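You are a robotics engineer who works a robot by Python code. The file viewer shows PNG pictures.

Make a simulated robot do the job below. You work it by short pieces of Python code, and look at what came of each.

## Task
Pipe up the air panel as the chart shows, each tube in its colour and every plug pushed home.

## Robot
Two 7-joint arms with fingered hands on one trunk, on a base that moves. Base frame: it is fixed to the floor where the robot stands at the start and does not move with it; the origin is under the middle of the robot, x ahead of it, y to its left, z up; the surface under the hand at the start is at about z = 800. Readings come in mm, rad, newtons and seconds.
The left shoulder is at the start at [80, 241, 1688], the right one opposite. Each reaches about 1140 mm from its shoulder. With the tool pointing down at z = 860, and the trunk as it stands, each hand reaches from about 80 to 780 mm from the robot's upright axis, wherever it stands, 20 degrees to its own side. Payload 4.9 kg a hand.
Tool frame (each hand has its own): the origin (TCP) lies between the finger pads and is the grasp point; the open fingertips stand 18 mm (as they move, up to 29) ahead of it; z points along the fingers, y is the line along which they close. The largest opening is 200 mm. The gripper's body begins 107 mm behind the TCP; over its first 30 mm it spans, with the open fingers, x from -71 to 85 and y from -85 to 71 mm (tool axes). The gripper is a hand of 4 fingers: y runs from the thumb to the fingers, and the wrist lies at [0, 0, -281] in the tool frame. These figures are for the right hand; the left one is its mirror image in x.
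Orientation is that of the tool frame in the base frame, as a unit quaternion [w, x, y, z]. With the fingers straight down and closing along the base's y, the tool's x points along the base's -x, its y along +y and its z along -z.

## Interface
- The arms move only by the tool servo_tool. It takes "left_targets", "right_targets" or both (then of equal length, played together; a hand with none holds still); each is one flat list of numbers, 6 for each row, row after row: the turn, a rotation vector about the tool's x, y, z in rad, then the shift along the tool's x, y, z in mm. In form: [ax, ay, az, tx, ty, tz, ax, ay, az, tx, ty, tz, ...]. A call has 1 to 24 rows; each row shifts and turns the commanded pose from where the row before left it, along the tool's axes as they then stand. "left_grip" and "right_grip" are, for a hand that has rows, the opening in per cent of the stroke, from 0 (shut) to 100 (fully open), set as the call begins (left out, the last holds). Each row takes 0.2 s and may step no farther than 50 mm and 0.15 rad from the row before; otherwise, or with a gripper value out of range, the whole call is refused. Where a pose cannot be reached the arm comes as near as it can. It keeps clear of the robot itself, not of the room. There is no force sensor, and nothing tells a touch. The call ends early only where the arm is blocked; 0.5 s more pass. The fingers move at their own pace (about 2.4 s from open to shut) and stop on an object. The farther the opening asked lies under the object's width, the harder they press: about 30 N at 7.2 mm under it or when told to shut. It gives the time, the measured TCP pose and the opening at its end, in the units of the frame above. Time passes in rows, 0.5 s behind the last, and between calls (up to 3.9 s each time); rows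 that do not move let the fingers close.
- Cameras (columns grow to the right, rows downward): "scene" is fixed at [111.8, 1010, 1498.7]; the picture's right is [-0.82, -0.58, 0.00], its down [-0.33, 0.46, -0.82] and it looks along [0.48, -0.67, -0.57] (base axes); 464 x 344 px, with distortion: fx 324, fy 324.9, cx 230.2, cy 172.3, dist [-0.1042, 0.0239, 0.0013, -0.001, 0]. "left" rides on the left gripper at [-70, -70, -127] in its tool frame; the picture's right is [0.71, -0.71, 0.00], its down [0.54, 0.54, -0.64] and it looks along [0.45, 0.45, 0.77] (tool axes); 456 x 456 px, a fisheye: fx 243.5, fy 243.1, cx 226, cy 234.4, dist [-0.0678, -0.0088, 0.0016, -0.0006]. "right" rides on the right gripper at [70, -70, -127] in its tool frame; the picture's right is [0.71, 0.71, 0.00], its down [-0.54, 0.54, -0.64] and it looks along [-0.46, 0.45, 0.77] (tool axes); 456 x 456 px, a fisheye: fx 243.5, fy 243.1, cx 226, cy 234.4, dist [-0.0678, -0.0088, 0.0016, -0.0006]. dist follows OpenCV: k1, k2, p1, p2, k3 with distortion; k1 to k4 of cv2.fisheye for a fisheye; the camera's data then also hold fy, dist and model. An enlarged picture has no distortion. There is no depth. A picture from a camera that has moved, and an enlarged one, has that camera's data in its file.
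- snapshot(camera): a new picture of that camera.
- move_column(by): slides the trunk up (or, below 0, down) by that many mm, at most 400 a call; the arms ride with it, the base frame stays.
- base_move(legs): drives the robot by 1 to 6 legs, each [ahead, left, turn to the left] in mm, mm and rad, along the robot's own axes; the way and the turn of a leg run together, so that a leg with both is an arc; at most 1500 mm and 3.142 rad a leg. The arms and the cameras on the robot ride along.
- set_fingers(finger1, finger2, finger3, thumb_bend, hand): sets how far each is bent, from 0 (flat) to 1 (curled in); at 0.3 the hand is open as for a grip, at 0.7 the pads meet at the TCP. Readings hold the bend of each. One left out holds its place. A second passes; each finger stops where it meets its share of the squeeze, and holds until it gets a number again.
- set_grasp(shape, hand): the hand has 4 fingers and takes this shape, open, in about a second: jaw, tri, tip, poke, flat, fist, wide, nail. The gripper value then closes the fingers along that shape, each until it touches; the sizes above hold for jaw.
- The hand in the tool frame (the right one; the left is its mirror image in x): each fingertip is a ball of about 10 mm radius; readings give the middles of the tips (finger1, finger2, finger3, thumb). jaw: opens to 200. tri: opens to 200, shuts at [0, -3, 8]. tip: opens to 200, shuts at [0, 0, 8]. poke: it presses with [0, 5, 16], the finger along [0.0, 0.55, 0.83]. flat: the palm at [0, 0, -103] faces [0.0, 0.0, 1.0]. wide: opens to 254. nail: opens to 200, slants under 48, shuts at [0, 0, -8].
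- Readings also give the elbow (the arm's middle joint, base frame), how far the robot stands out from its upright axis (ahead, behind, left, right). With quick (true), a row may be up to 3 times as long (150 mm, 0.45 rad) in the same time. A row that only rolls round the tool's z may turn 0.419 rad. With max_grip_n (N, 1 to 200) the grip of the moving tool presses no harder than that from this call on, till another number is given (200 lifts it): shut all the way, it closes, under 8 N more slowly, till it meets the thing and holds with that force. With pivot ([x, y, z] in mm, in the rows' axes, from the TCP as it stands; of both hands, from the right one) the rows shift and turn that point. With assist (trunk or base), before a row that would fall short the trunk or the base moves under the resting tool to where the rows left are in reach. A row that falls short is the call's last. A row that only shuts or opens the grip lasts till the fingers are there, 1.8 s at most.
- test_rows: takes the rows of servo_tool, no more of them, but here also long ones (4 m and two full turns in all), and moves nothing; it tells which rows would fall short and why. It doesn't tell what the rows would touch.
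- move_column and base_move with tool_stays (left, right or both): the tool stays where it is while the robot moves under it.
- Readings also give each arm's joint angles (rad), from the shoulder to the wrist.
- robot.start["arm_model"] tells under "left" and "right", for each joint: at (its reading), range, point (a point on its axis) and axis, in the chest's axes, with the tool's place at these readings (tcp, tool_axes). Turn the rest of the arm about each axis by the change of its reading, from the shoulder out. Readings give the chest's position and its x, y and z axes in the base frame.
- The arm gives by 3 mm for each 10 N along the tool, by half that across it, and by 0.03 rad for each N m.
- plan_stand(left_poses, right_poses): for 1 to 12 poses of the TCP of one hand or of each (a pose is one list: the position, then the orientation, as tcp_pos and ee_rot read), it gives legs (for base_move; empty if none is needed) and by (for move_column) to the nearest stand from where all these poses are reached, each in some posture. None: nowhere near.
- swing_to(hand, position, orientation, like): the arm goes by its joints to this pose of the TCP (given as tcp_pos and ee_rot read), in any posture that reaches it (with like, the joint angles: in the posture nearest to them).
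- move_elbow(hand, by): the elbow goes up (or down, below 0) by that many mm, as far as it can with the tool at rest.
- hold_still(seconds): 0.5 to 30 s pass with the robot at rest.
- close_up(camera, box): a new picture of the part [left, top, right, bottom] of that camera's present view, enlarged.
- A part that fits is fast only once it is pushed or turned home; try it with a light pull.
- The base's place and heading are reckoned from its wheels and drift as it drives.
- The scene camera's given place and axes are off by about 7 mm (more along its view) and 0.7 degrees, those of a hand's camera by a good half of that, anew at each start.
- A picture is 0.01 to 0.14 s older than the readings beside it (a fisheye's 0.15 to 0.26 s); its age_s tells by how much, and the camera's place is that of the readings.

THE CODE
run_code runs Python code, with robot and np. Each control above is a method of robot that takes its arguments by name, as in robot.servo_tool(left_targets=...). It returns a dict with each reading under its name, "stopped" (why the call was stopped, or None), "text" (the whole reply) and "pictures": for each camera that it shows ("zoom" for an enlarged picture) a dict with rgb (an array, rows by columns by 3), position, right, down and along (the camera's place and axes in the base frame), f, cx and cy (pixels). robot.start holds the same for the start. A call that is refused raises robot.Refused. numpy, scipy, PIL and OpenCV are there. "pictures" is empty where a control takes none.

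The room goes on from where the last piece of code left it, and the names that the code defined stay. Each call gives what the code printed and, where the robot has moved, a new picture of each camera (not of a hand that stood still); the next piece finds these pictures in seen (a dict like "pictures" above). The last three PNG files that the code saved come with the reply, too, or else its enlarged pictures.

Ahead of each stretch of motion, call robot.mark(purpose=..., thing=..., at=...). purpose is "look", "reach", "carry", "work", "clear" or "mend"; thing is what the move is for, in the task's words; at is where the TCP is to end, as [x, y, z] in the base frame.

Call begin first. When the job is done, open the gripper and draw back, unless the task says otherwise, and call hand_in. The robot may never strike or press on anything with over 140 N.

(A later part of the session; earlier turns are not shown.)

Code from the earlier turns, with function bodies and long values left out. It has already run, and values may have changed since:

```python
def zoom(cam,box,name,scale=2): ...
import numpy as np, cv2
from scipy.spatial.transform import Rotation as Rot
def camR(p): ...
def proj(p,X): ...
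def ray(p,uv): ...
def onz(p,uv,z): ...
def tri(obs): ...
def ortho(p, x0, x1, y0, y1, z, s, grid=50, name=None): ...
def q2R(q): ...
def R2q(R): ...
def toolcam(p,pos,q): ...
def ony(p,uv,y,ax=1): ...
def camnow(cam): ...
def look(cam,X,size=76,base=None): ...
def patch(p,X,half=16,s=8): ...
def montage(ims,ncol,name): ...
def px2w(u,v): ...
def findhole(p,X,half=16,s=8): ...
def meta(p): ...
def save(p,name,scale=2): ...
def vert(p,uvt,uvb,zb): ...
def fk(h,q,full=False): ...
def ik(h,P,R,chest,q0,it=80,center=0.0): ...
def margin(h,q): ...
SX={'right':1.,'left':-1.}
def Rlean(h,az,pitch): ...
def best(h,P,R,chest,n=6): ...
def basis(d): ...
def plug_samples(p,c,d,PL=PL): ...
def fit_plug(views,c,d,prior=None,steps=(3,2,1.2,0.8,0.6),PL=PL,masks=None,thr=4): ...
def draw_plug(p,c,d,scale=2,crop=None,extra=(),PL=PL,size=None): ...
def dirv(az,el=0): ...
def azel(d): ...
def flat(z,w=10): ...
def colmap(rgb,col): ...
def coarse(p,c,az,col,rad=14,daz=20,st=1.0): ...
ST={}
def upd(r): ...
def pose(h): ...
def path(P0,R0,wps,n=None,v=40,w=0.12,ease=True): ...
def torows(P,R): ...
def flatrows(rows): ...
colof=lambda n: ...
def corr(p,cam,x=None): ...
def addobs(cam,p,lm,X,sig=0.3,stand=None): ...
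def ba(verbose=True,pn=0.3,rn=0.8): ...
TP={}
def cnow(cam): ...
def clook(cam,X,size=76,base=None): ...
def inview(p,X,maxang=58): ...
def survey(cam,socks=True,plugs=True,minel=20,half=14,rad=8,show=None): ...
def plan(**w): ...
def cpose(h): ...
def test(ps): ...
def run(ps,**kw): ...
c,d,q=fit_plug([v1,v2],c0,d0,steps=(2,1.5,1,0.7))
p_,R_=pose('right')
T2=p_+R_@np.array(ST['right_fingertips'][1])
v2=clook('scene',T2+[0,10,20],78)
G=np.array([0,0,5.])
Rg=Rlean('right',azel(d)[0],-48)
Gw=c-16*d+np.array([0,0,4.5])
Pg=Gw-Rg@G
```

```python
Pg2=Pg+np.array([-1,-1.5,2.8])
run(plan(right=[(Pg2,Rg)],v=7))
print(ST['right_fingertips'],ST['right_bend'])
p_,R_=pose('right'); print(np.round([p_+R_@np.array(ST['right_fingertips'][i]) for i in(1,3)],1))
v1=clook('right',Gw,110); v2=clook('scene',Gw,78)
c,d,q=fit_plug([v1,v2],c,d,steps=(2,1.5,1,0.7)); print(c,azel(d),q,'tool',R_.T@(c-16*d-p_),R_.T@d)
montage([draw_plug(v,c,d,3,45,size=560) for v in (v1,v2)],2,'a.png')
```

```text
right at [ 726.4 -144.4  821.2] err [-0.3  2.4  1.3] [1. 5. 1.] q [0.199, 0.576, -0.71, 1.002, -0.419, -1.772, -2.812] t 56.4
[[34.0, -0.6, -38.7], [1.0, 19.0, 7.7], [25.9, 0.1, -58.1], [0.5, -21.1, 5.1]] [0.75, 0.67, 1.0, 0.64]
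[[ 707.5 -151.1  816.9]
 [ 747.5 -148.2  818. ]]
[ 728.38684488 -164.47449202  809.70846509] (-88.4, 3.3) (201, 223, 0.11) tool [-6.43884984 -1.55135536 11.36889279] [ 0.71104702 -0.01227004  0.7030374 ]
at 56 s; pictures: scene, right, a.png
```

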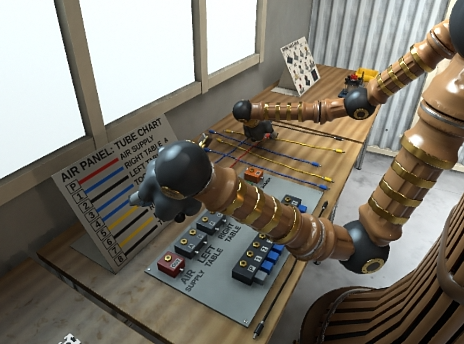

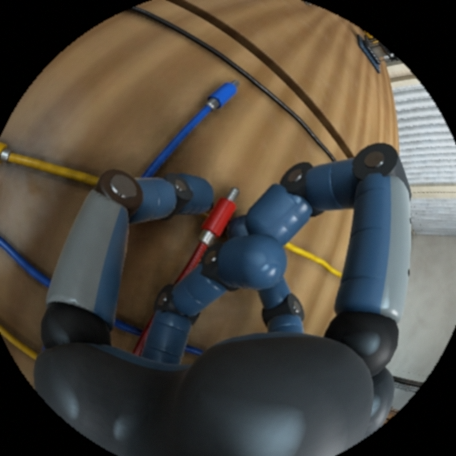

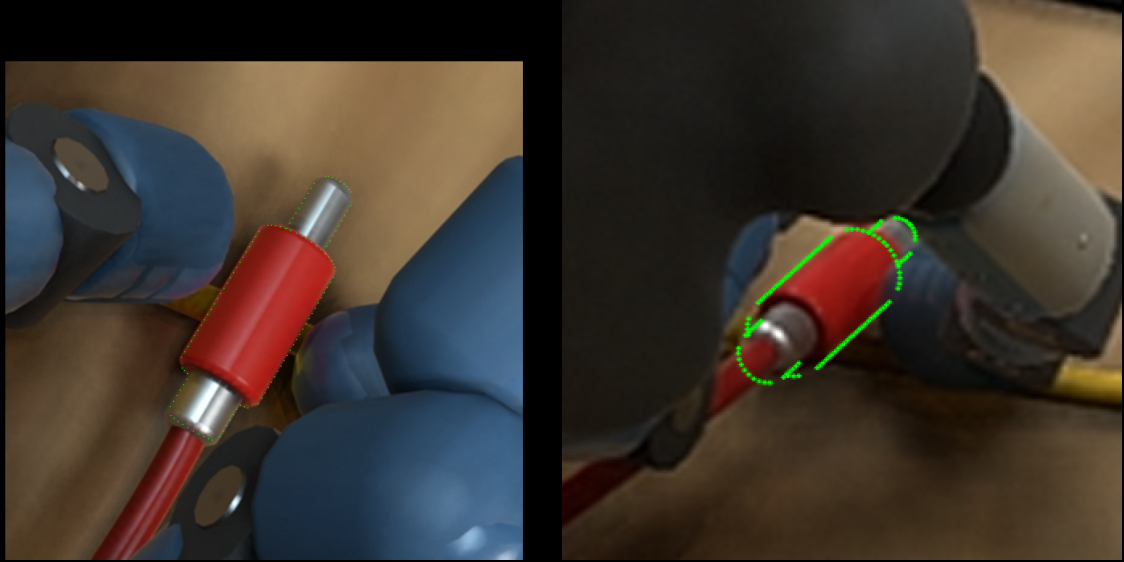

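```python
upd(robot.set_fingers(finger2=0.71,thumb_bend=0.695,hand='right'))
print(ST['right_fingertips'],ST['right_bend'],ST['right_tcp_pos'])
P_,R_=cpose('right')
robot.mark(purpose='carry',thing='red tube plug',at=(P_+[0,0,25]).tolist())
run(plan(right=[(P_+[0,0,25],R_)],v=9))
print(ST['right_fingertips'],ST['right_bend'])
r=upd(robot.hold_still(seconds=0.5))
print(ST['right_fingertips'],ST['right_bend'])
p_,R_=pose('right'); Gw=p_+R_@G
v1=clook('right',Gw,110); v2=clook('scene',Gw,78)
save(v1,'a.png',1.5); save(v2,'b.png',1.5)
```

```text
[[34.0, -0.6, -38.7], [1.6, 17.7, 10.2], [25.9, 0.1, -58.1], [0.0, -10.8, 5.2]] [0.75, 0.66, 1.0, 0.71] [727.2, -145.4, 821.8]
right at [ 726.4 -145.7  844. ] err [-0.3  1.1 -0.9] [2. 3. 0.] q [0.223, 0.567, -0.717, 1.084, -0.429, -1.824, -2.852] t 59.1
[[34.0, -0.6, -38.7], [-5.2, 21.1, 12.3], [25.9, 0.1, -58.1], [-0.7, -5.9, 3.9]] [0.75, 0.64, 1.0, 0.72]
[[34.0, -0.6, -38.7], [-5.2, 21.1, 12.3], [25.9, 0.1, -58.1], [-0.7, -5.9, 3.9]] [0.75, 0.64, 1.0, 0.72]
at 60 s; pictures: scene, right, a.png, b.png
```

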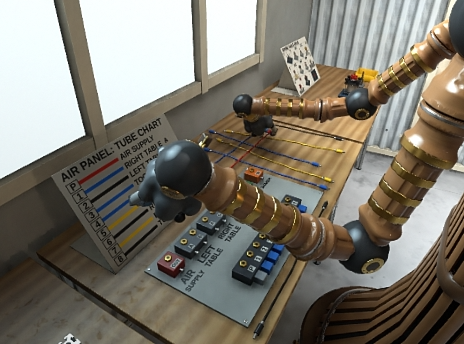

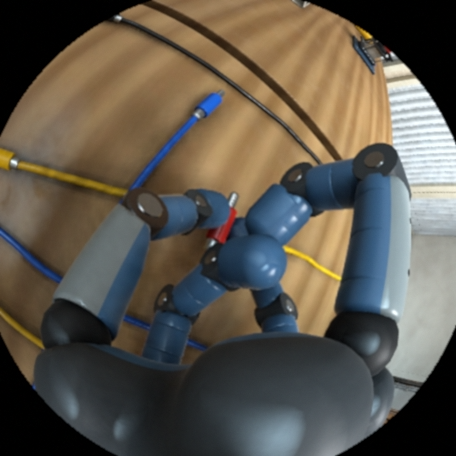

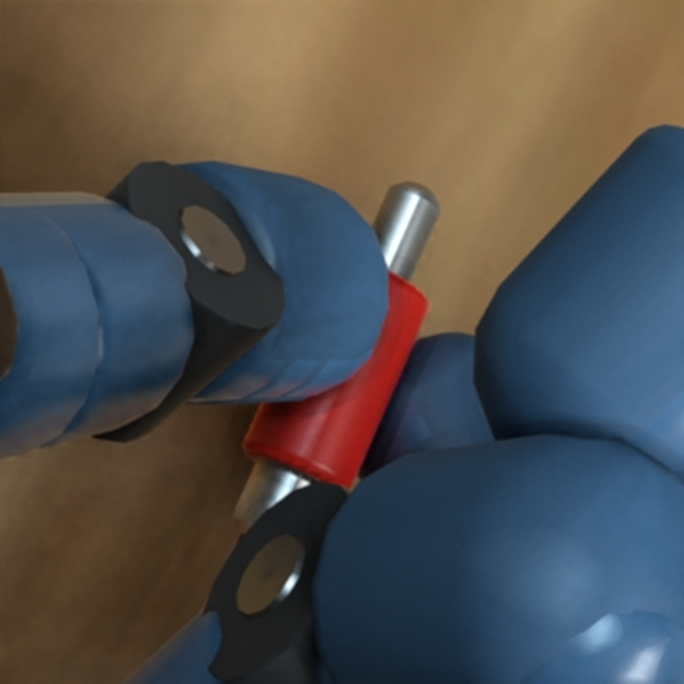

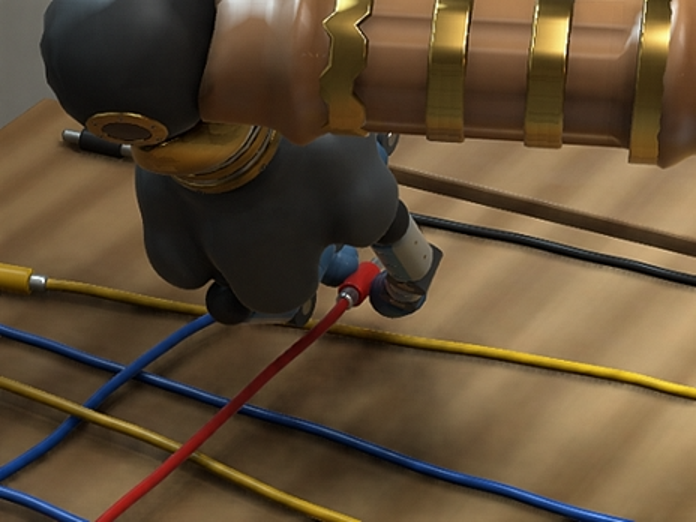

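```python
mid=(np.array(ST['right_fingertips'][1])+ST['right_fingertips'][3])/2
res=[]
for dz in (-6,-2):
  for daz in (-5,5):
    d0=dirv(-89+daz,5); c0=p_+R_@mid+16*d0+[0,0,dz]
    c1,d1,q=fit_plug([v1,v2],c0,d0,steps=(3,2,1.5,1,0.7,0.5))
    print(c1.round(1),azel(d1),q,'tool',(R_.T@(c1-p_)).round(1),(R_.T@d1).round(3)); res.append((q[0],c1,d1))
_,c1,d1=max(res,key=lambda t:t[0])
montage([draw_plug(v,c1,d1,3,36,size=560) for v in (v1,v2)],2,'a.png')
```

```text
[ 719.9 -164.5  834.4] (-91.1, 7.5) (124, 126, 0.05) tool [ 5.5  7.1 20.6] [0.758 0.039 0.651]
[ 722.8 -162.7  831.2] (-83.4, -0.2) (185, 185, 0.07) tool [ 1.9  4.1 21.5] [ 0.663 -0.096  0.743]
[ 718.5 -162.7  836.8] (-89.3, 7.8) (125, 125, 0.06) tool [ 6.   8.4 17.6] [0.763 0.006 0.646]
[ 719.4 -161.9  836.4] (-87.1, 7.7) (126, 126, 0.05) tool [ 5.2  7.5 17.3] [ 0.762 -0.03   0.647]
at 60 s; pictures: a.png
```

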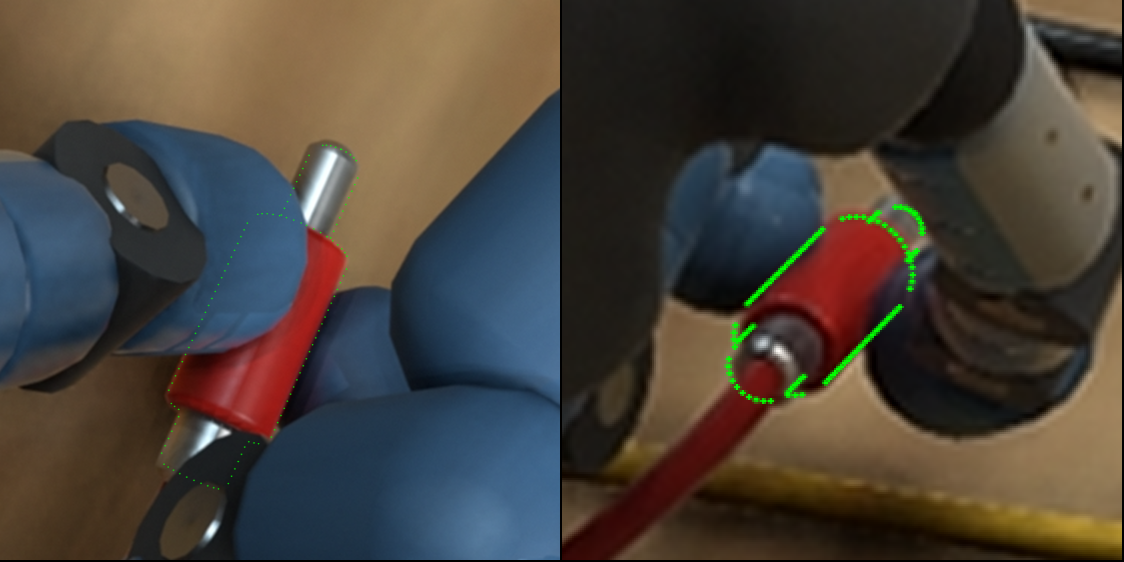

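```python
HOLD={'right':(R_.T@(c1-p_),R_.T@d1)}
def qtrace(h,P,R,chest=None):
    q=np.array(ST[h+'_joint angles']); out=[]
    for p_,r_ in zip(P,R):
        q,e,er=ik(h,p_,r_,np.array(ST['chest position'] if chest is None else chest),q,30,0.1); out.append((q,e))
    return out
wp=[((715,-110,920),Rlean('right',-95,-35)),((670,40,1090),Rlean('right',-120,10)),((600,190,1270),Rlean('right',-150,42))]
ps_=plan(right=wp,v=36,wr=0.11); print(len(ps_['right'][0]),test(ps_))
for q,e in qtrace('right',*ps_['right'])[::3]: print(q.round(2),round(e,1))
```

```text
20 every row is in reach
[ 0.28  0.61 -0.86  1.05 -0.32 -1.83 -2.79] 0.0
[ 0.53  0.88 -1.32  1.32  0.39 -2.   -2.46] 0.1
[ 0.63  1.33 -1.74  1.54  1.18 -1.68 -1.93] 0.0
[ 0.73  1.43 -1.72  1.72  1.38 -1.47 -1.71] 0.0
[ 0.82  1.42 -1.61  1.92  1.38 -1.34 -1.45] 0.0
[ 0.83  1.43 -1.53  2.17  1.19 -1.3  -0.99] 0.0
[ 0.74  1.48 -1.47  2.36  0.97 -1.37 -0.49] 0.0
at 60 s; pictures: scene
```

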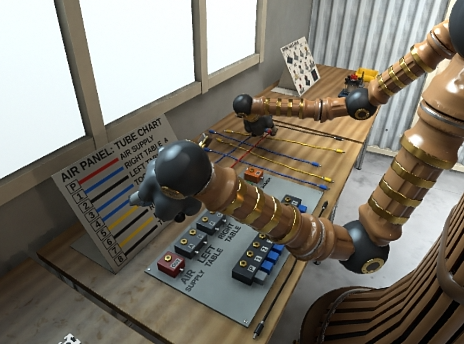

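```python
robot.mark(purpose='carry',thing='red tube',at=[600,190,1270])
run(ps_)
print(ST['right_fingertips'],ST['right_elbow'])
zoom('scene',[130,0,370,230],'a.png')
```

```text
right at [ 598.2  191.3 1269.3] err [-1.8  1.3 -0.7] [-4. -1.  8.] q [0.686, 1.307, -1.347, 2.395, 0.89, -1.564, -0.543] t 67.4
[[34.0, -0.6, -38.7], [-4.0, 12.3, 8.7], [25.9, 0.1, -58.1], [-0.1, -7.6, 4.2]] [426.5, -293.1, 1341.3]
at 67 s; pictures: scene, right, a.png
```

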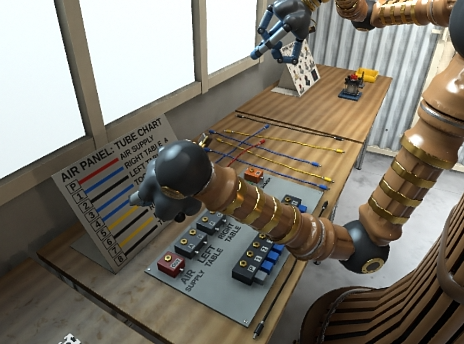

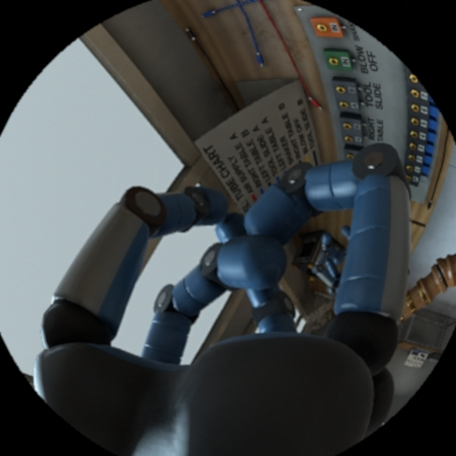

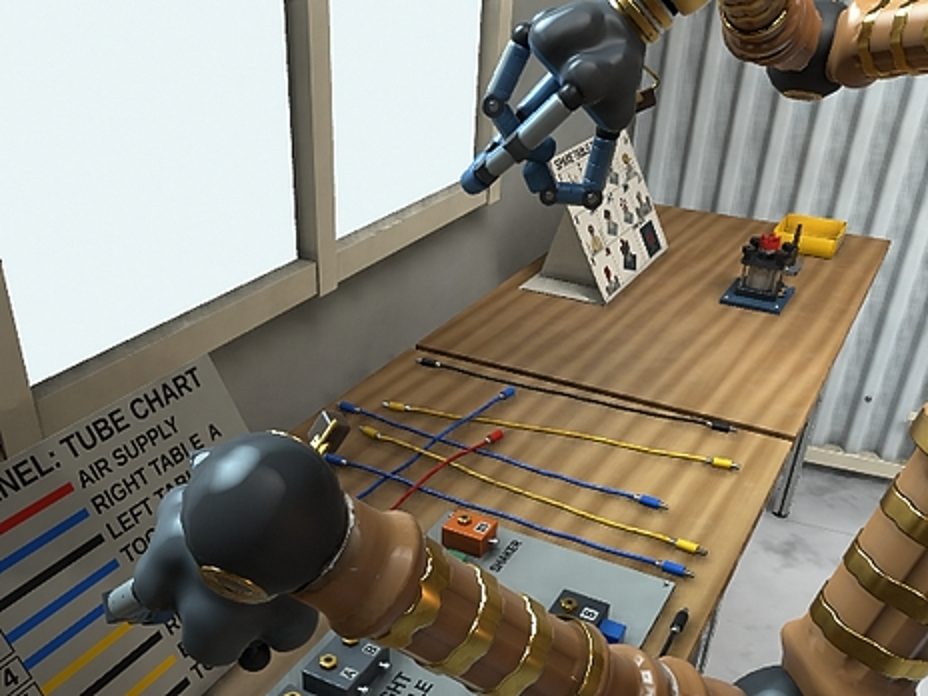

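```python
TP.pop('redR'); TP.pop('redL')
survey('right',half=16,show='c.png'); ba()
b=cnow('right'); s_=cnow('scene')
ortho(b,550,1050,-300,500,805,1.3,name='a.png')
z_=corr(robot.close_up(camera='scene',box=[195,110,345,200])['pictures']['zoom'],'scene')
ortho(z_,320,1050,-380,300,805,1.4,name='b.png');
```

```text
right [('1', 3.8, -2.3), ('RTA', 3.8, -3.1), ('RTB', 3.7, -2.7), ('TSA', 3.6, -2.6), ('TSB', 3.4, -2.6)]
scene [-5.5  0.3 -2.8  4.1  6.  -8.1] sd [1.8 1.2 1.5 0.9 1.3 1.1]
left [-2.2  0.2 -2.3 -3.8  0.8 -1.4] sd [1.  1.1 0.9 1.5 1.7 1.6]
right [ 1.8  1.2  1.  -0.   2.2  0.8] sd [1.  1.  0.8 1.9 1.7 1.5]
table 799.3 1.0 sock 844.5 stands [-0.6 -1.1 -0.1]
res rms 0.18 [('scene', 'T:y1_near', 0.6), ('right', 'T:bB_near', 0.4), ('left', 'T:y1_near', 0.4), ('scene', 'T:bC_near', 0.4)]
pose dev [0.61 0.25 0.47 3.38 2.45 1.35]
at 67 s; pictures: a.png, b.png
```

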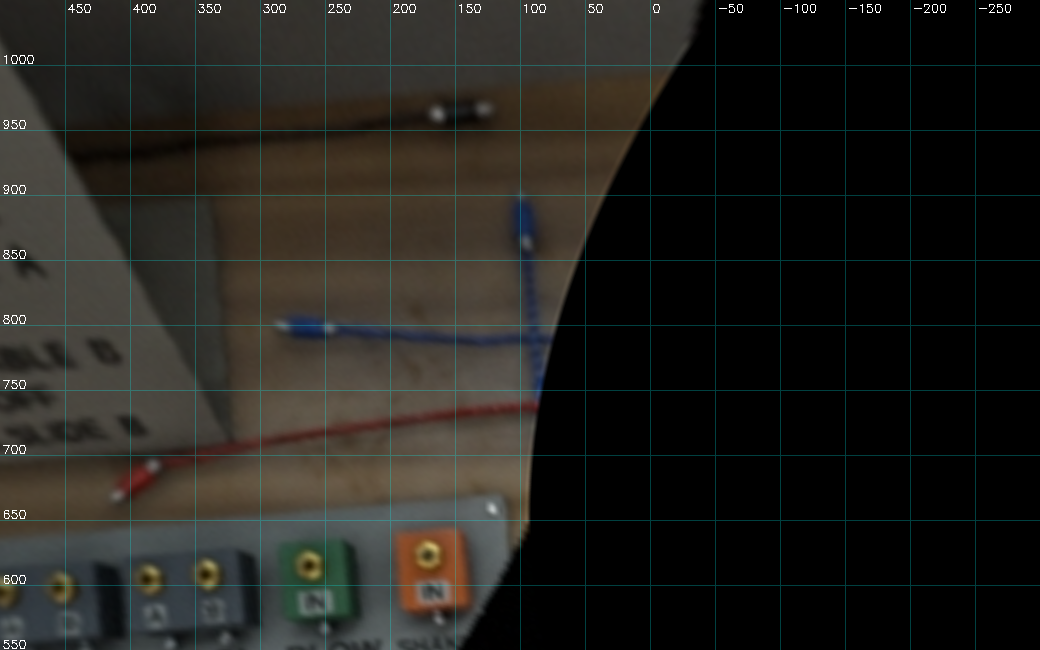

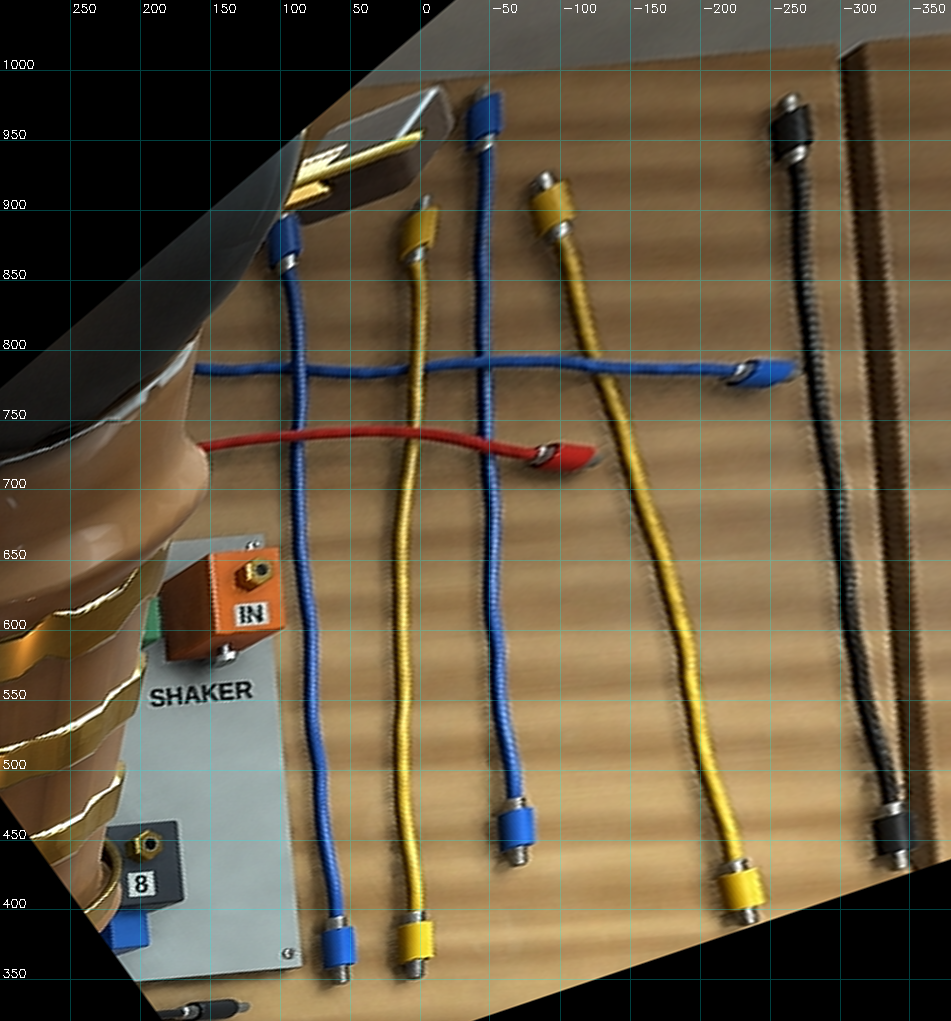

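```python
v2=clook('scene',[722,-105,806],78)
c,d,sc=coarse(v2,np.array([722,-113,806.3]),-97,'red'); c,d,q=fit_plug([v2],c,d,flat(806.3),steps=(2,1.2,0.8)); print(c,azel(d),q,sc)
Rg=Rlean('right',azel(d)[0],-47); Gw=c-16*d+np.array([0,0,4]); Pg=Gw-Rg@G
robot.mark(purpose='mend',thing='red tube plug',at=Pg.tolist())
upd(robot.set_fingers(finger2=0.60,thumb_bend=0.585,hand='right'))
wp=[((670,40,1090),Rlean('right',-120,10)),(Pg+[-5,15,110],Rlean('right',-98,-38)),(Pg+[0,0,35],Rg)]
ps_=plan(right=wp,v=40,wr=0.12); s=test(ps_); print(len(ps_['right'][0]),s)
if 'every row' in s:
    run(ps_); print(ST['right_fingertips'])
    upd(robot.set_fingers(finger2=0.655,thumb_bend=0.642,hand='right')); print(ST['right_fingertips'])
    v1=clook('right',Gw,110); v2=clook('scene',Gw,78)
    c,d,q=fit_plug([v1,v2],c,d,steps=(3,2,1.5,1,0.7)); print(c,azel(d),q)
    montage([draw_plug(v,c,d,3,45,size=560) for v in (v1,v2)],2,'a.png')
```

```text
[ 720.10920398 -110.8722415   806.28931055] (-94.6, -0.4) (111, 112, 0.08) 1.51
18 every row is in reach
right at [721.  -89.4 850. ] err [-0.7  1.9  1.2] [-2.  4.  1.] q [0.234, 1.239, -2.096, 0.993, 1.1, -1.662, -2.08] t 72.7
[[34.0, -0.6, -38.7], [0.6, 35.1, 7.7], [25.9, 0.1, -58.1], [0.3, -35.9, 3.9]]
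[[34.0, -0.6, -38.7], [-0.1, 27.5, 7.9], [25.9, 0.1, -58.1], [0.5, -21.0, 4.8]]
[ 720.95898541 -111.9393823   804.78197491] (-95.4, -1.6) (195, 199, 0.08)
at 74 s; pictures: scene, right, a.png
```

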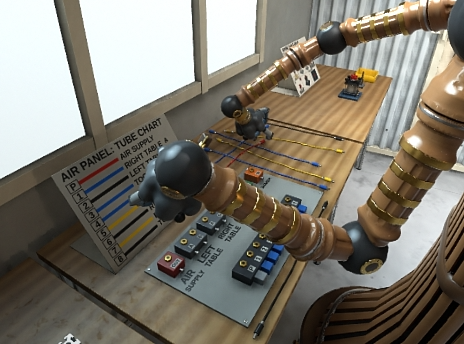

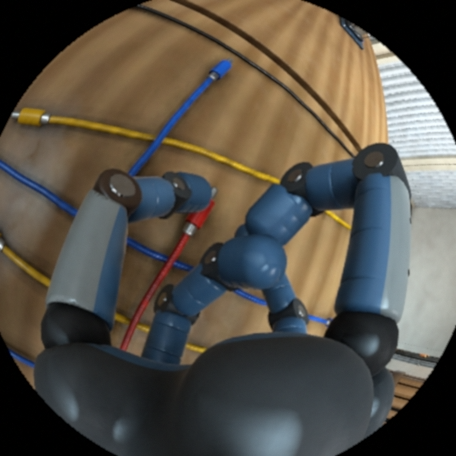

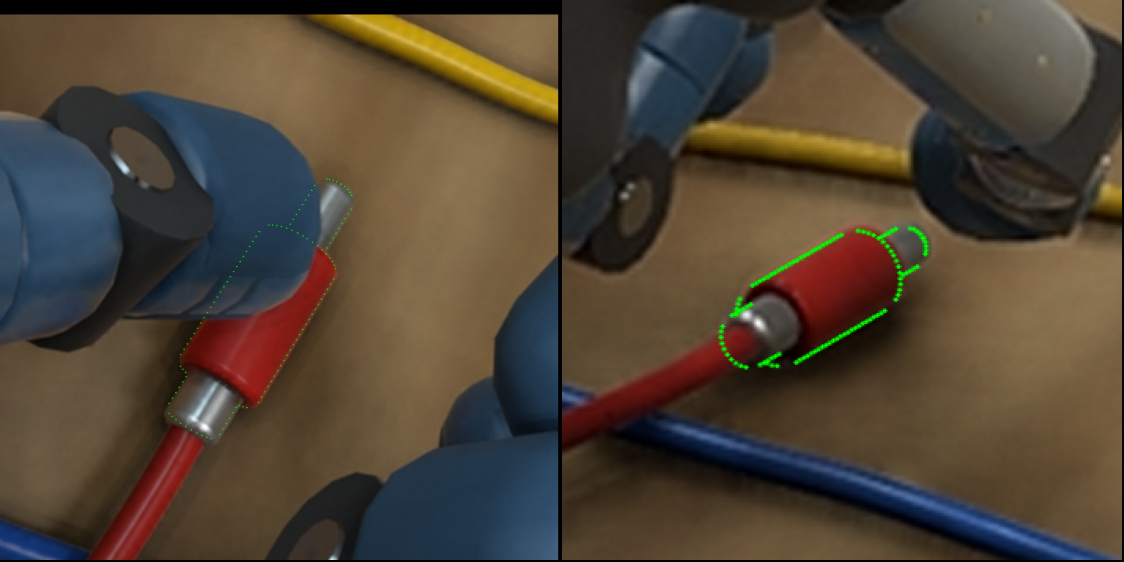

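```python
def tips(h):
    p_,R_=pose(h); return np.array([p_+R_@np.array(ST[h+'_fingertips'][i]) for i in(1,3)])
Rg=Rlean('right',azel(d)[0],-45); Gw=c-16*d; Gw[2]=811.5; G=np.array([0,0,6.3]); Pg=Gw-Rg@G+np.array([0.5,-1.5,0])
robot.mark(purpose='reach',thing='red tube plug',at=Pg.tolist())
run(plan(right=[(Pg,Rg)],v=10)); print(ST['right_fingertips'],tips('right').round(1),Gw)
```

```text
right at [722.3 -93.4 816.6] err [-1.1 -0.3  0.6] [-5.  4.  1.] q [0.216, 1.185, -2.08, 0.901, 1.087, -1.602, -2.107] t 75.5
[[34.0, -0.6, -38.7], [0.7, 21.7, 8.3], [25.9, 0.1, -58.1], [-0.5, -19.6, 5.6]] [[700.1 -97.7 811.3]
 [741.5 -98.8 812.2]] [722.45340988 -96.01561938 811.5       ]
at 75 s; pictures: scene, right
```

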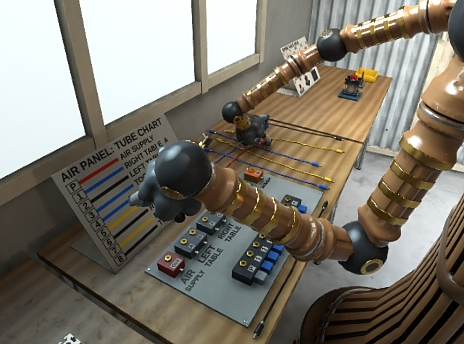

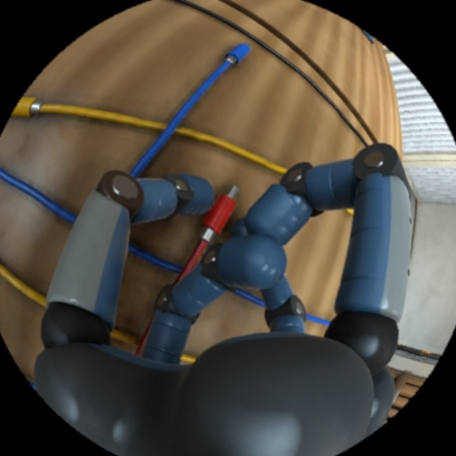

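```python
run(plan(right=[(Pg+[0.5,0.5,-2.5],Rg)],v=10)); print(ST['right_fingertips'],tips('right').round(1),Gw)
p_,R_=pose('right')
v1=clook('right',Gw,110); v2=clook('scene',Gw,78)
c,d,q=fit_plug([v1,v2],c,d,steps=(2,1.5,1,0.7)); print(c,azel(d),q,'tool',R_.T@(c-16*d-p_),R_.T@d)
montage([draw_plug(v,c,d,3,45,size=560) for v in (v1,v2)],2,'a.png')
```

```text
right at [722.8 -90.6 815.9] err [-1.1  2.   2.4] [-8.  7. -2.] q [0.204, 1.18, -2.077, 0.878, 1.087, -1.599, -2.119] t 76.2
[[34.0, -0.6, -38.7], [2.6, 22.6, 7.5], [25.9, 0.1, -58.1], [-0.5, -19.6, 5.6]] [[699.6 -95.6 812.6]
 [741.9 -96.1 811.5]] [722.45340988 -96.01561938 811.5       ]
[ 722.40462719 -110.62477996  804.93891223] (-95.2, -4.1) (203, 216, 0.12) tool [-4.17330863 -1.48535186  9.73005753] [ 0.64777511 -0.00647469  0.7618041 ]
at 76 s; pictures: scene, a.png
```

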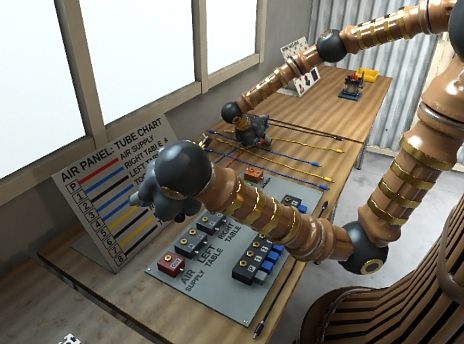

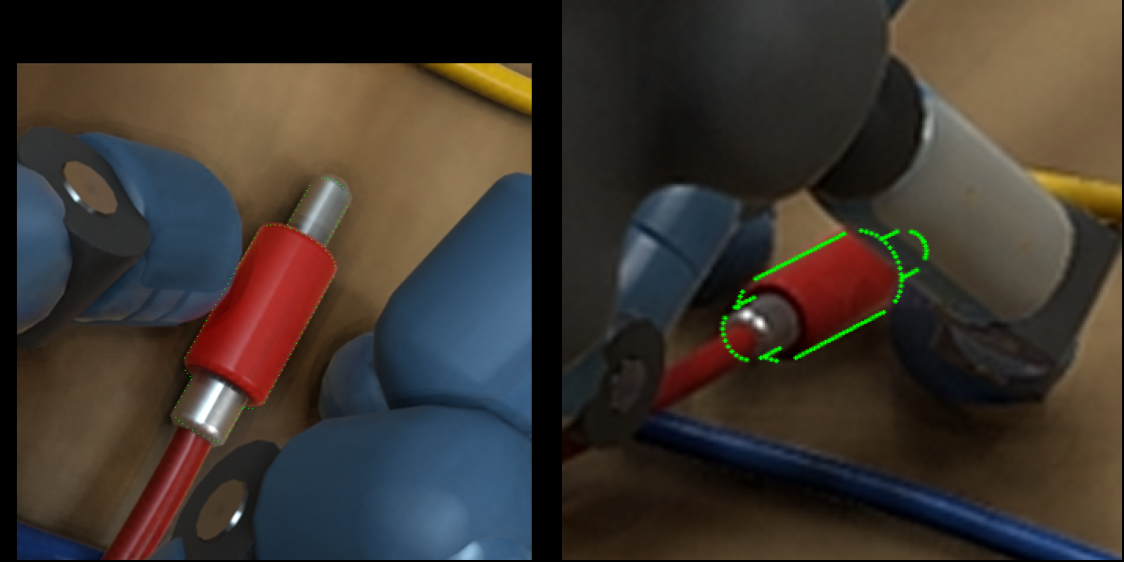

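```python
run(plan(right=[(Pg+[0.8,0,-0.8],Rg)],v=10),max_grip_n=15); print(ST['right_fingertips'],tips('right').round(1))
upd(robot.set_fingers(finger2=0.72,thumb_bend=0.675,hand='right'))
print(ST['right_fingertips'],ST['right_bend'],tips('right').round(1))
upd(robot.hold_still(seconds=0.6))
print(ST['right_fingertips'],ST['right_bend'],tips('right').round(1))
P_,R_=cpose('right')
robot.mark(purpose='carry',thing='red tube plug',at=(P_+[0,3,30]).tolist())
run(plan(right=[(P_+[0,3,30],R_)],v=10))
print(ST['right_fingertips'],ST['right_bend'])
def inhand(h,views,guess=None,show='a.png',prior=None):
    p_,R_=pose(h); T=np.array(ST[h+'_fingertips'])[[1,3]]; mid=T.mean(0); res=[]
    if guess is None:
        d0=np.array([0.68*SX[h],0,0.73]); gs=[(mid+16*d0+np.array([-0.73*SX[h],0,0.68])*o,d0+[0,dy,0]) for o in(3,7) for dy in(-0.08,0.08)]
    else: gs=guess
    for ct,dt in gs:
        c1,d1,q=fit_plug(views,p_+R_@ct,R_@dt,prior=prior,steps=(3,2,1.5,1,0.7,0.5)); res.append((q[0],c1,d1,q))
    _,c1,d1,q=max(res,key=lambda t:t[0]); ct,dt=R_.T@(c1-p_),R_.T@d1
    v=ct-mid; s=v@dt
    print('plug',c1.round(1),azel(d1),q,'tool',ct.round(1),dt.round(3),'grip s',round(s,1),'offline',(v-s*dt).round(1),'tipdist',round(np.linalg.norm(T[0]-T[1]),1))
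    if show: montage([draw_plug(v,c1,d1,3,36,size=520) for v in views],len(views),show)
    return ct,dt
p_,R_=pose('right'); Gw=p_+R_@[0,0,10]
HOLD['right']=inhand('right',[clook('right',Gw,110),clook('scene',Gw,78)])
```

```text
right at [723.3 -90.5 815.6] err [-0.9  2.6  0.4] [-6.  6.  0.] q [0.208, 1.182, -2.077, 0.883, 1.087, -1.597, -2.117] t 77.2
[[34.0, -0.6, -38.7], [3.2, 22.8, 8.4], [26.1, 0.8, -57.7], [-0.3, -19.6, 4.5]] [[699.8 -96.5 812.1]
 [742.5 -95.3 812.1]]
[[34.0, -0.6, -38.7], [2.2, 21.1, 8.1], [26.1, 0.8, -57.7], [0.3, -12.9, 5.4]] [0.75, 0.66, 1.0, 0.68] [[701.4 -96.4 812.2]
 [735.5 -96.3 812.6]]
[[34.0, -0.6, -38.7], [2.2, 21.1, 8.1], [26.1, 0.8, -57.7], [0.3, -12.9, 5.4]] [0.75, 0.66, 1.0, 0.67] [[701.4 -96.4 812.1]
 [735.5 -96.3 812.5]]
right at [725.2 -88.  845.4] err [1.  2.1 0.2] [-7.  1.  4.] q [0.243, 1.232, -2.08, 0.983, 1.103, -1.639, -2.084] t 80.9
[[34.0, -0.6, -38.7], [-3.1, 18.1, 7.7], [26.1, 0.8, -57.7], [0.3, -12.9, 5.4]] [0.75, 0.67, 1.0, 0.68]
plug [ 721.4 -108.4  831.4] (-96.2, -4.3) (87, 87, 0.04) tool [ 4.5  1.9 24.5] [0.646 0.017 0.763] grip s 17.5 offline [-5.4 -1.   4.6] tipdist 31.3
at 81 s; pictures: scene, right, a.png
```

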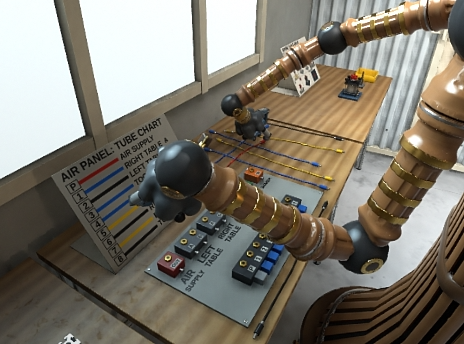

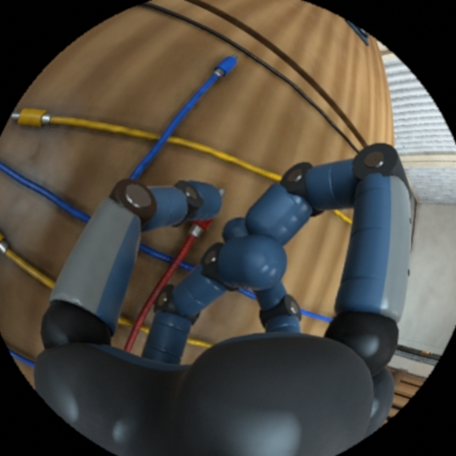

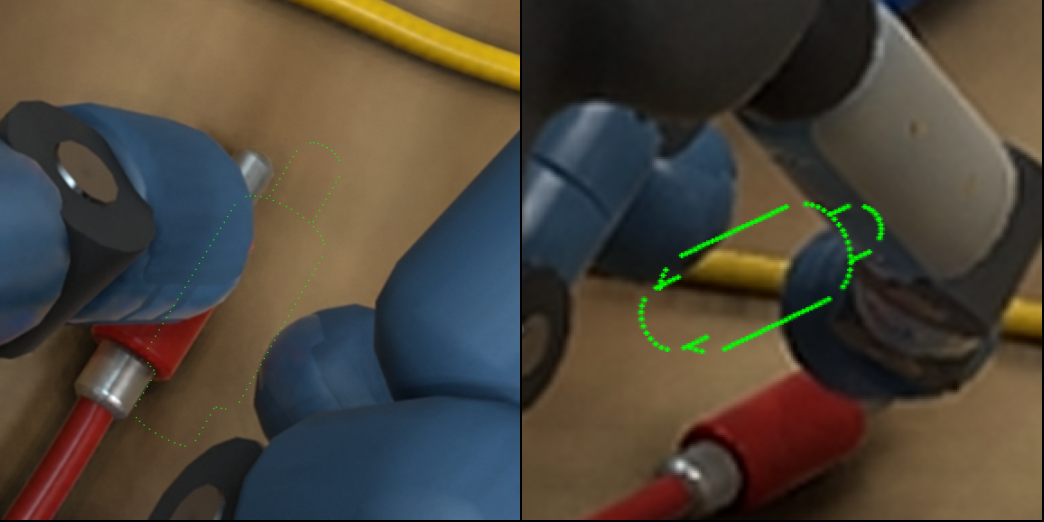

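```python
upd(robot.set_fingers(finger2=0.655,thumb_bend=0.64,hand='right')); print(ST['right_fingertips'])
v1=clook('right',[722,-100,806],110); v2=clook('scene',[722,-100,806],78)
c,d,q=fit_plug([v1,v2],c,d,steps=(3,2,1.5,1,0.7)); print(c,azel(d),q)
RX=Rot.from_rotvec([-np.arctan2(2.7,31),0,0]).as_matrix()
def Rpinch(h,az,pitch): return Rlean(h,az,pitch)@RX
G=np.array([0,0,6.3])
Rg=Rpinch('right',azel(d)[0],-45); Gw=c-15.5*d; Gw[2]=813.2; Pg=Gw-Rg@G+np.array([0.5,-1.0,0])
print([ (Pg+Rg@np.array(ST['right_fingertips'][i])).round(1) for i in (1,3)])
robot.mark(purpose='mend',thing='red tube plug',at=Pg.tolist())
run(plan(right=[(Pg,Rg)],v=10),max_grip_n=25); print(ST['right_fingertips'],tips('right').round(1),Gw)
p_,R_=pose('right')
v1=clook('right',Gw,110); v2=clook('scene',Gw,78)
c,d,q=fit_plug([v1,v2],c,d,steps=(2,1.5,1,0.7)); print(c,azel(d),q,'tool',R_.T@(c-16*d-p_),R_.T@d)
montage([draw_plug(v,c,d,3,45,size=560) for v in (v1,v2)],2,'a.png')
```

```text
[[34.0, -0.6, -38.7], [-0.1, 22.5, 7.7], [26.1, 0.8, -57.7], [-0.2, -20.9, 5.0]]
[ 719.48615644 -111.82388066  804.47246686] (-96.9, -2.3) (206, 214, 0.06)
[array([699.5, -94.3, 813.5]), array([ 742.6, -100.2,  812.7])]
right at [725.  -92.3 817.9] err [2.1 0.8 0.3] [-4. -2.  3.] q [0.143, 1.155, -2.03, 0.71, 1.154, -1.621, -2.197] t 83.2
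[[34.0, -0.6, -38.7], [-0.1, 22.5, 7.7], [26.1, 0.8, -57.7], [0.2, -20.9, 5.4]] [[701.6 -93.5 813.7]
 [744.6 -99.9 813. ]] [721.34264272 -96.44775507 813.2       ]
[ 718.12145098 -110.60334637  805.25249686] (-97.7, -3.9) (203, 208, 0.1) tool [-6.06452664  3.5463704  10.62848059] [ 0.65444303 -0.04966281  0.75447858]
at 83 s; pictures: scene, right, a.png
```

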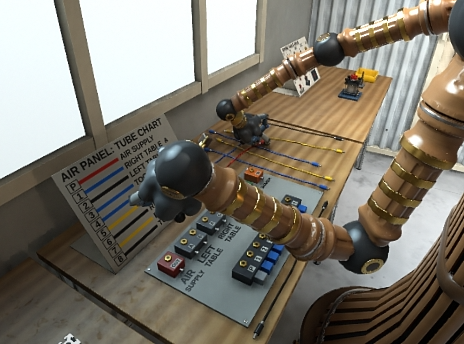

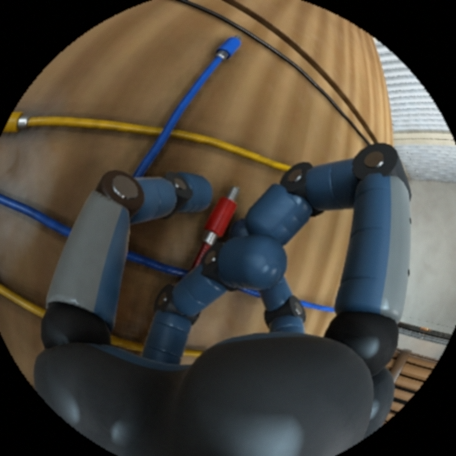

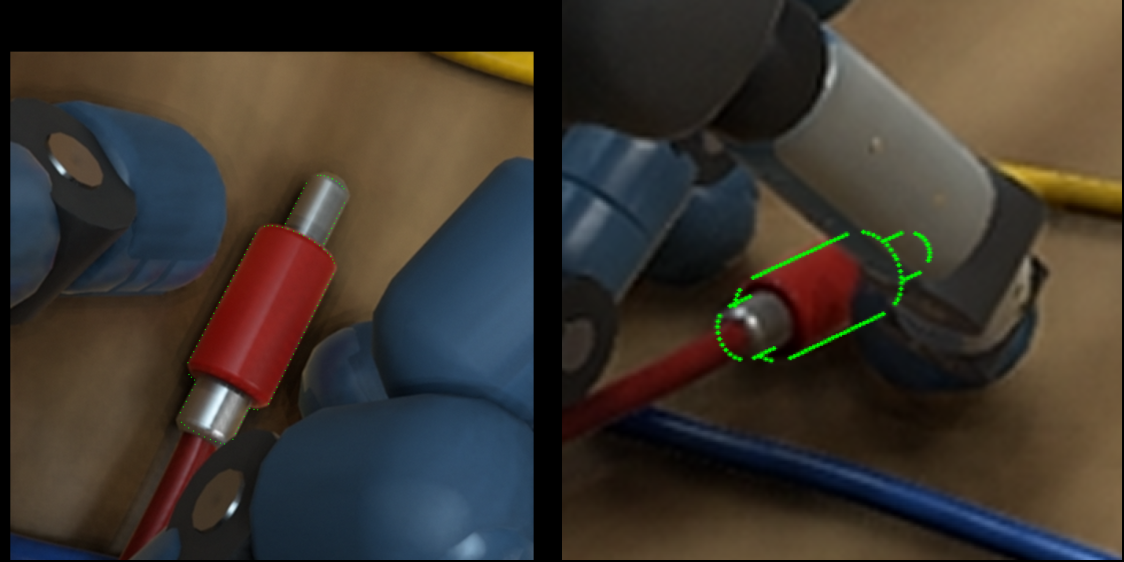

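```python
upd(robot.set_fingers(finger2=0.73,thumb_bend=0.685,hand='right'))
print(ST['right_fingertips'],ST['right_bend'],tips('right').round(1))
upd(robot.hold_still(seconds=0.6))
print(ST['right_fingertips'],ST['right_bend'],tips('right').round(1))
T=tips('right'); print(np.linalg.norm(T[0]-T[1]))
if np.linalg.norm(T[0]-T[1])<31.5:
    P_,R_=cpose('right')
    robot.mark(purpose='carry',thing='red tube plug',at=(P_+[0,0,30]).tolist())
    run(plan(right=[(P_+[0,0,30],R_)],v=10))
    print(ST['right_fingertips'],ST['right_bend'])
p_,R_=pose('right'); Gw=p_+R_@[0,0,10]
HOLD['right']=inhand('right',[clook('right',Gw,110),clook('scene',Gw,78)])
```

```text
[[34.0, -0.6, -38.7], [0.7, 18.2, 8.7], [26.1, 0.8, -57.7], [-0.6, -8.2, 4.8]] [0.75, 0.66, 1.0, 0.76] [[705.1 -95.4 812.9]
 [731.8 -96.4 813.1]]
[[34.0, -0.6, -38.7], [0.7, 17.3, 7.6], [26.1, 0.8, -57.7], [-1.1, -9.5, 3.0]] [0.75, 0.67, 1.0, 0.68] [[705.9 -95.7 812. ]
 [733.1 -96.  812.3]]
27.251421981247187
right at [723.9 -91.7 846.5] err [ 1.   1.4 -1.1] [-1. -2.  4.] q [0.202, 1.203, -2.019, 0.841, 1.15, -1.677, -2.161] t 86.7
[[34.0, -0.6, -38.7], [0.4, 17.2, 8.0], [26.1, 0.8, -57.7], [-1.1, -9.5, 3.0]] [0.75, 0.67, 1.0, 0.68]
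plug [ 717.8 -109.8  835.5] (-100.5, 1.8) (143, 145, 0.04) tool [ 5.5  2.2 21.2] [0.727 0.008 0.686] grip s 15.0 offline [-5.1 -1.8  5.4] tipdist 27.2
at 87 s; pictures: scene, right, a.png
```

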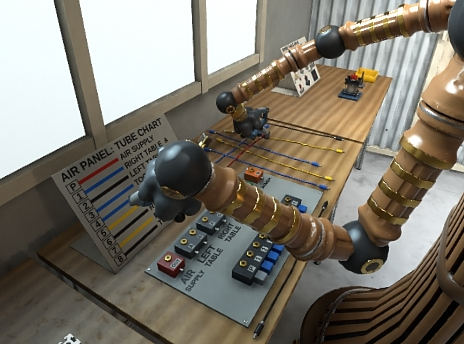

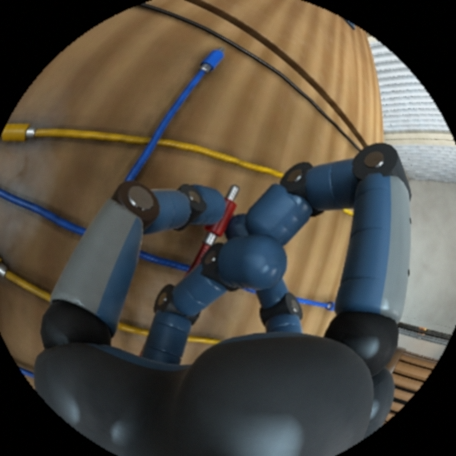

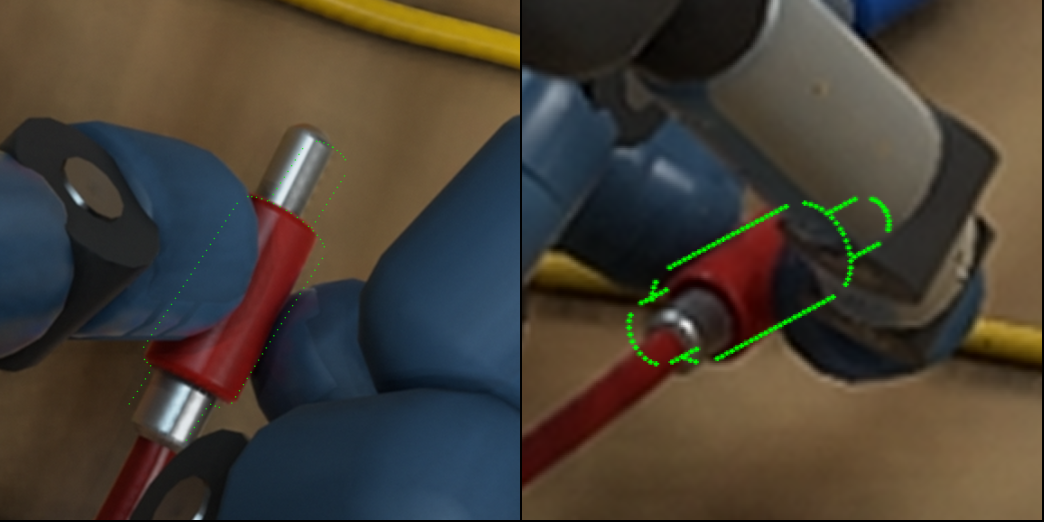

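```python
h10=r'''
def tips(h):
    p_,R_=pose(h); return np.array([p_+R_@np.array(ST[h+'_fingertips'][i]) for i in(1,3)])
RX=Rot.from_rotvec([-np.arctan2(2.7,31),0,0]).as_matrix()
def Rpinch(h,az,pitch): return Rlean(h,az,pitch)@RX
def handspheres(h):
    T=np.array(ST[h+'_fingertips'],float); sx=SX[h]; S=[]
    def chain(pts,r,n=4):
        pts=np.array(pts,float)
        for a,b in zip(pts[:-1],pts[1:]):
            for t in np.linspace(0,1,n): S.append([*(a+(b-a)*t),r])
    for i,sg in((1,1),(3,-1)):
        t=T[i]; y=abs(t[1]); dip=np.array([t[0],sg*(y+21),-18]); pip=np.array([0,sg*(55+y*0.45),-50])
        a=(dip-t)/np.linalg.norm(dip-t)
        for dx in(-3.5,3.5): chain([t+a*2.5+[dx,0,0],dip+[dx,0,0]],10)
        chain([dip,pip,[0,sg*55,-112]],12.5,6)
    chain([[31*sx,0,-39],[59*sx,0,-30],[89*sx,0,-56],[57*sx,0,-112]],13,6)
    chain([[24*sx,0,-56],[-2*sx,0,-40],[-42*sx,0,-49],[-57*sx,0,-112]],13,6)
    chain([[0,0,-150],[0,0,-200]],50,3)
    for x,y in((45,0),(-45,0),(0,45),(0,-45)): S.append([x,y,-140,32])
    S=np.array(S); p_,R_=pose(h); S[:,:3]=p_+S[:,:3]@R_.T; return S
def visible(o,X,S):
    X=np.atleast_2d(X); V=X-o; L=np.linalg.norm(V,axis=1); V=V/L[:,None]; W=S[:,:3]-o
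    t=V@W.T; d2=(W**2).sum(1)[None]-t**2
    return ~((d2<S[:,3][None]**2)&(t>5)&(t<L[:,None]-2)).any(1)
def mk(views,hs=('left','right')):
    S=np.concatenate([handspheres(h) for h in hs])
    return [(lambda X,s,k,o=v['position']: visible(o,X,S)) for v in views]
def inhand(h,views,guess=None,show='a.png',prior=None,extra=(),crop=36):
    p_,R_=pose(h); T=np.array(ST[h+'_fingertips'])[[1,3]]; mid=T.mean(0); res=[]; M=mk(views)
    if guess is None:
        d0=np.array([0.68*SX[h],0,0.73]); yl=(T[0]-T[1])/np.linalg.norm(T[0]-T[1]); d0-=yl*(d0@yl)
        gs=[(mid+s*d0+np.array([-0.73*SX[h],0,0.68])*o+[0,dy,0],d0) for o in(3,7) for s in(13.5,17.5) for dy in(-1.5,1.5)]
        steps=(3,2,1.5,1,0.7,0.5)
    else: gs=[guess]+[(guess[0]+o,guess[1]) for o in(guess[1]*2,-guess[1]*2)]; steps=(2,1.5,1,0.7,0.5)
    for ct,dt in gs:
        c1,d1,q=fit_plug(views,p_+R_@ct,R_@dt,prior=prior,steps=steps,masks=M); res.append((q[0],c1,d1,q))
    _,c1,d1,q=max(res,key=lambda t:t[0]); ct,dt=R_.T@(c1-p_),R_.T@d1
    v=ct-mid; s=v@dt
    print('plug',c1.round(1),azel(d1),q,'tool',ct.round(1),dt.round(3),'grip s',round(s,1),'offline',(v-s*dt).round(1),'tipdist',round(np.linalg.norm(T[0]-T[1]),1))
    if show: montage([draw_plug(v,c1,d1,3,crop,size=520 if len(views)<3 else 400,extra=extra) for v in views],len(views),show)
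    return ct,dt
'''
open('helper.py','a').write(h10); exec(h10)
VV=[clook('right',Gw,110),clook('scene',Gw,78)]
HOLD['right']=inhand('right',VV)
```

```text
plug [ 720.3 -110.2  835.1] (-92.7, 1.7) (122, 122, 0.05) tool [ 5.2 -0.4 21.4] [ 0.726 -0.128  0.676] grip s 15.3 offline [-5.5 -2.3  5.5] tipdist 27.2
at 87 s; pictures: a.png
```

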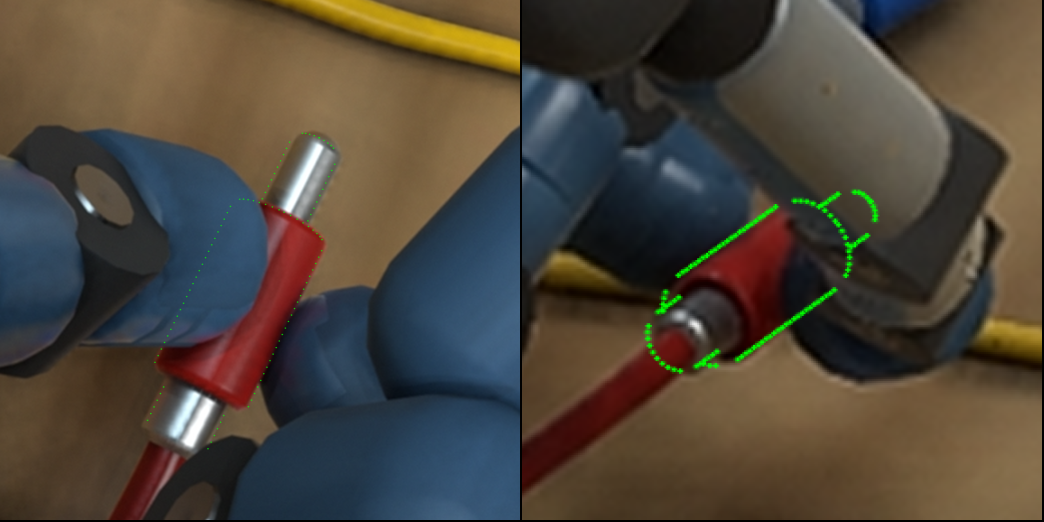

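```python
wp=[((718,-80,920),Rpinch('right',-98,-40)),((700,-20,1030),Rpinch('right',-105,-15))]
ps_=plan(right=wp,v=25,wr=0.08); s=test(ps_); print(len(ps_['right'][0]),s)
robot.mark(purpose='carry',thing='red tube',at=[600,190,1270])
run(ps_); print(ST['right_fingertips'])
p_,R_=pose('right'); Gw=p_+R_@[0,0,10]
VV=[clook('right',Gw,110),clook('scene',Gw,78)]
HOLD['right']=inhand('right',VV,HOLD['right'])
zoom('scene',[150,20,350,220],'b.png')
```

```text
11 every row is in reach
right at [ 701.8  -20.5 1029.2] err [ 1.8 -0.5 -0.8] [ 1. -1.  1.] q [0.578, 1.417, -1.712, 1.478, 1.41, -1.686, -1.944] t 89.9
[[34.0, -0.6, -38.7], [-0.1, 14.9, 6.8], [26.1, 0.8, -57.7], [0.2, -11.8, 5.7]]
plug [ 696.8  -31.3 1007.7] (-108.6, -30.1) (50, 51, 0.07) tool [ 5.8 -0.1 23.9] [ 0.706 -0.006  0.708] grip s 16.5 offline [-5.9 -1.5  5.9] tipdist 26.7
at 90 s; pictures: scene, right, a.png, b.png
```

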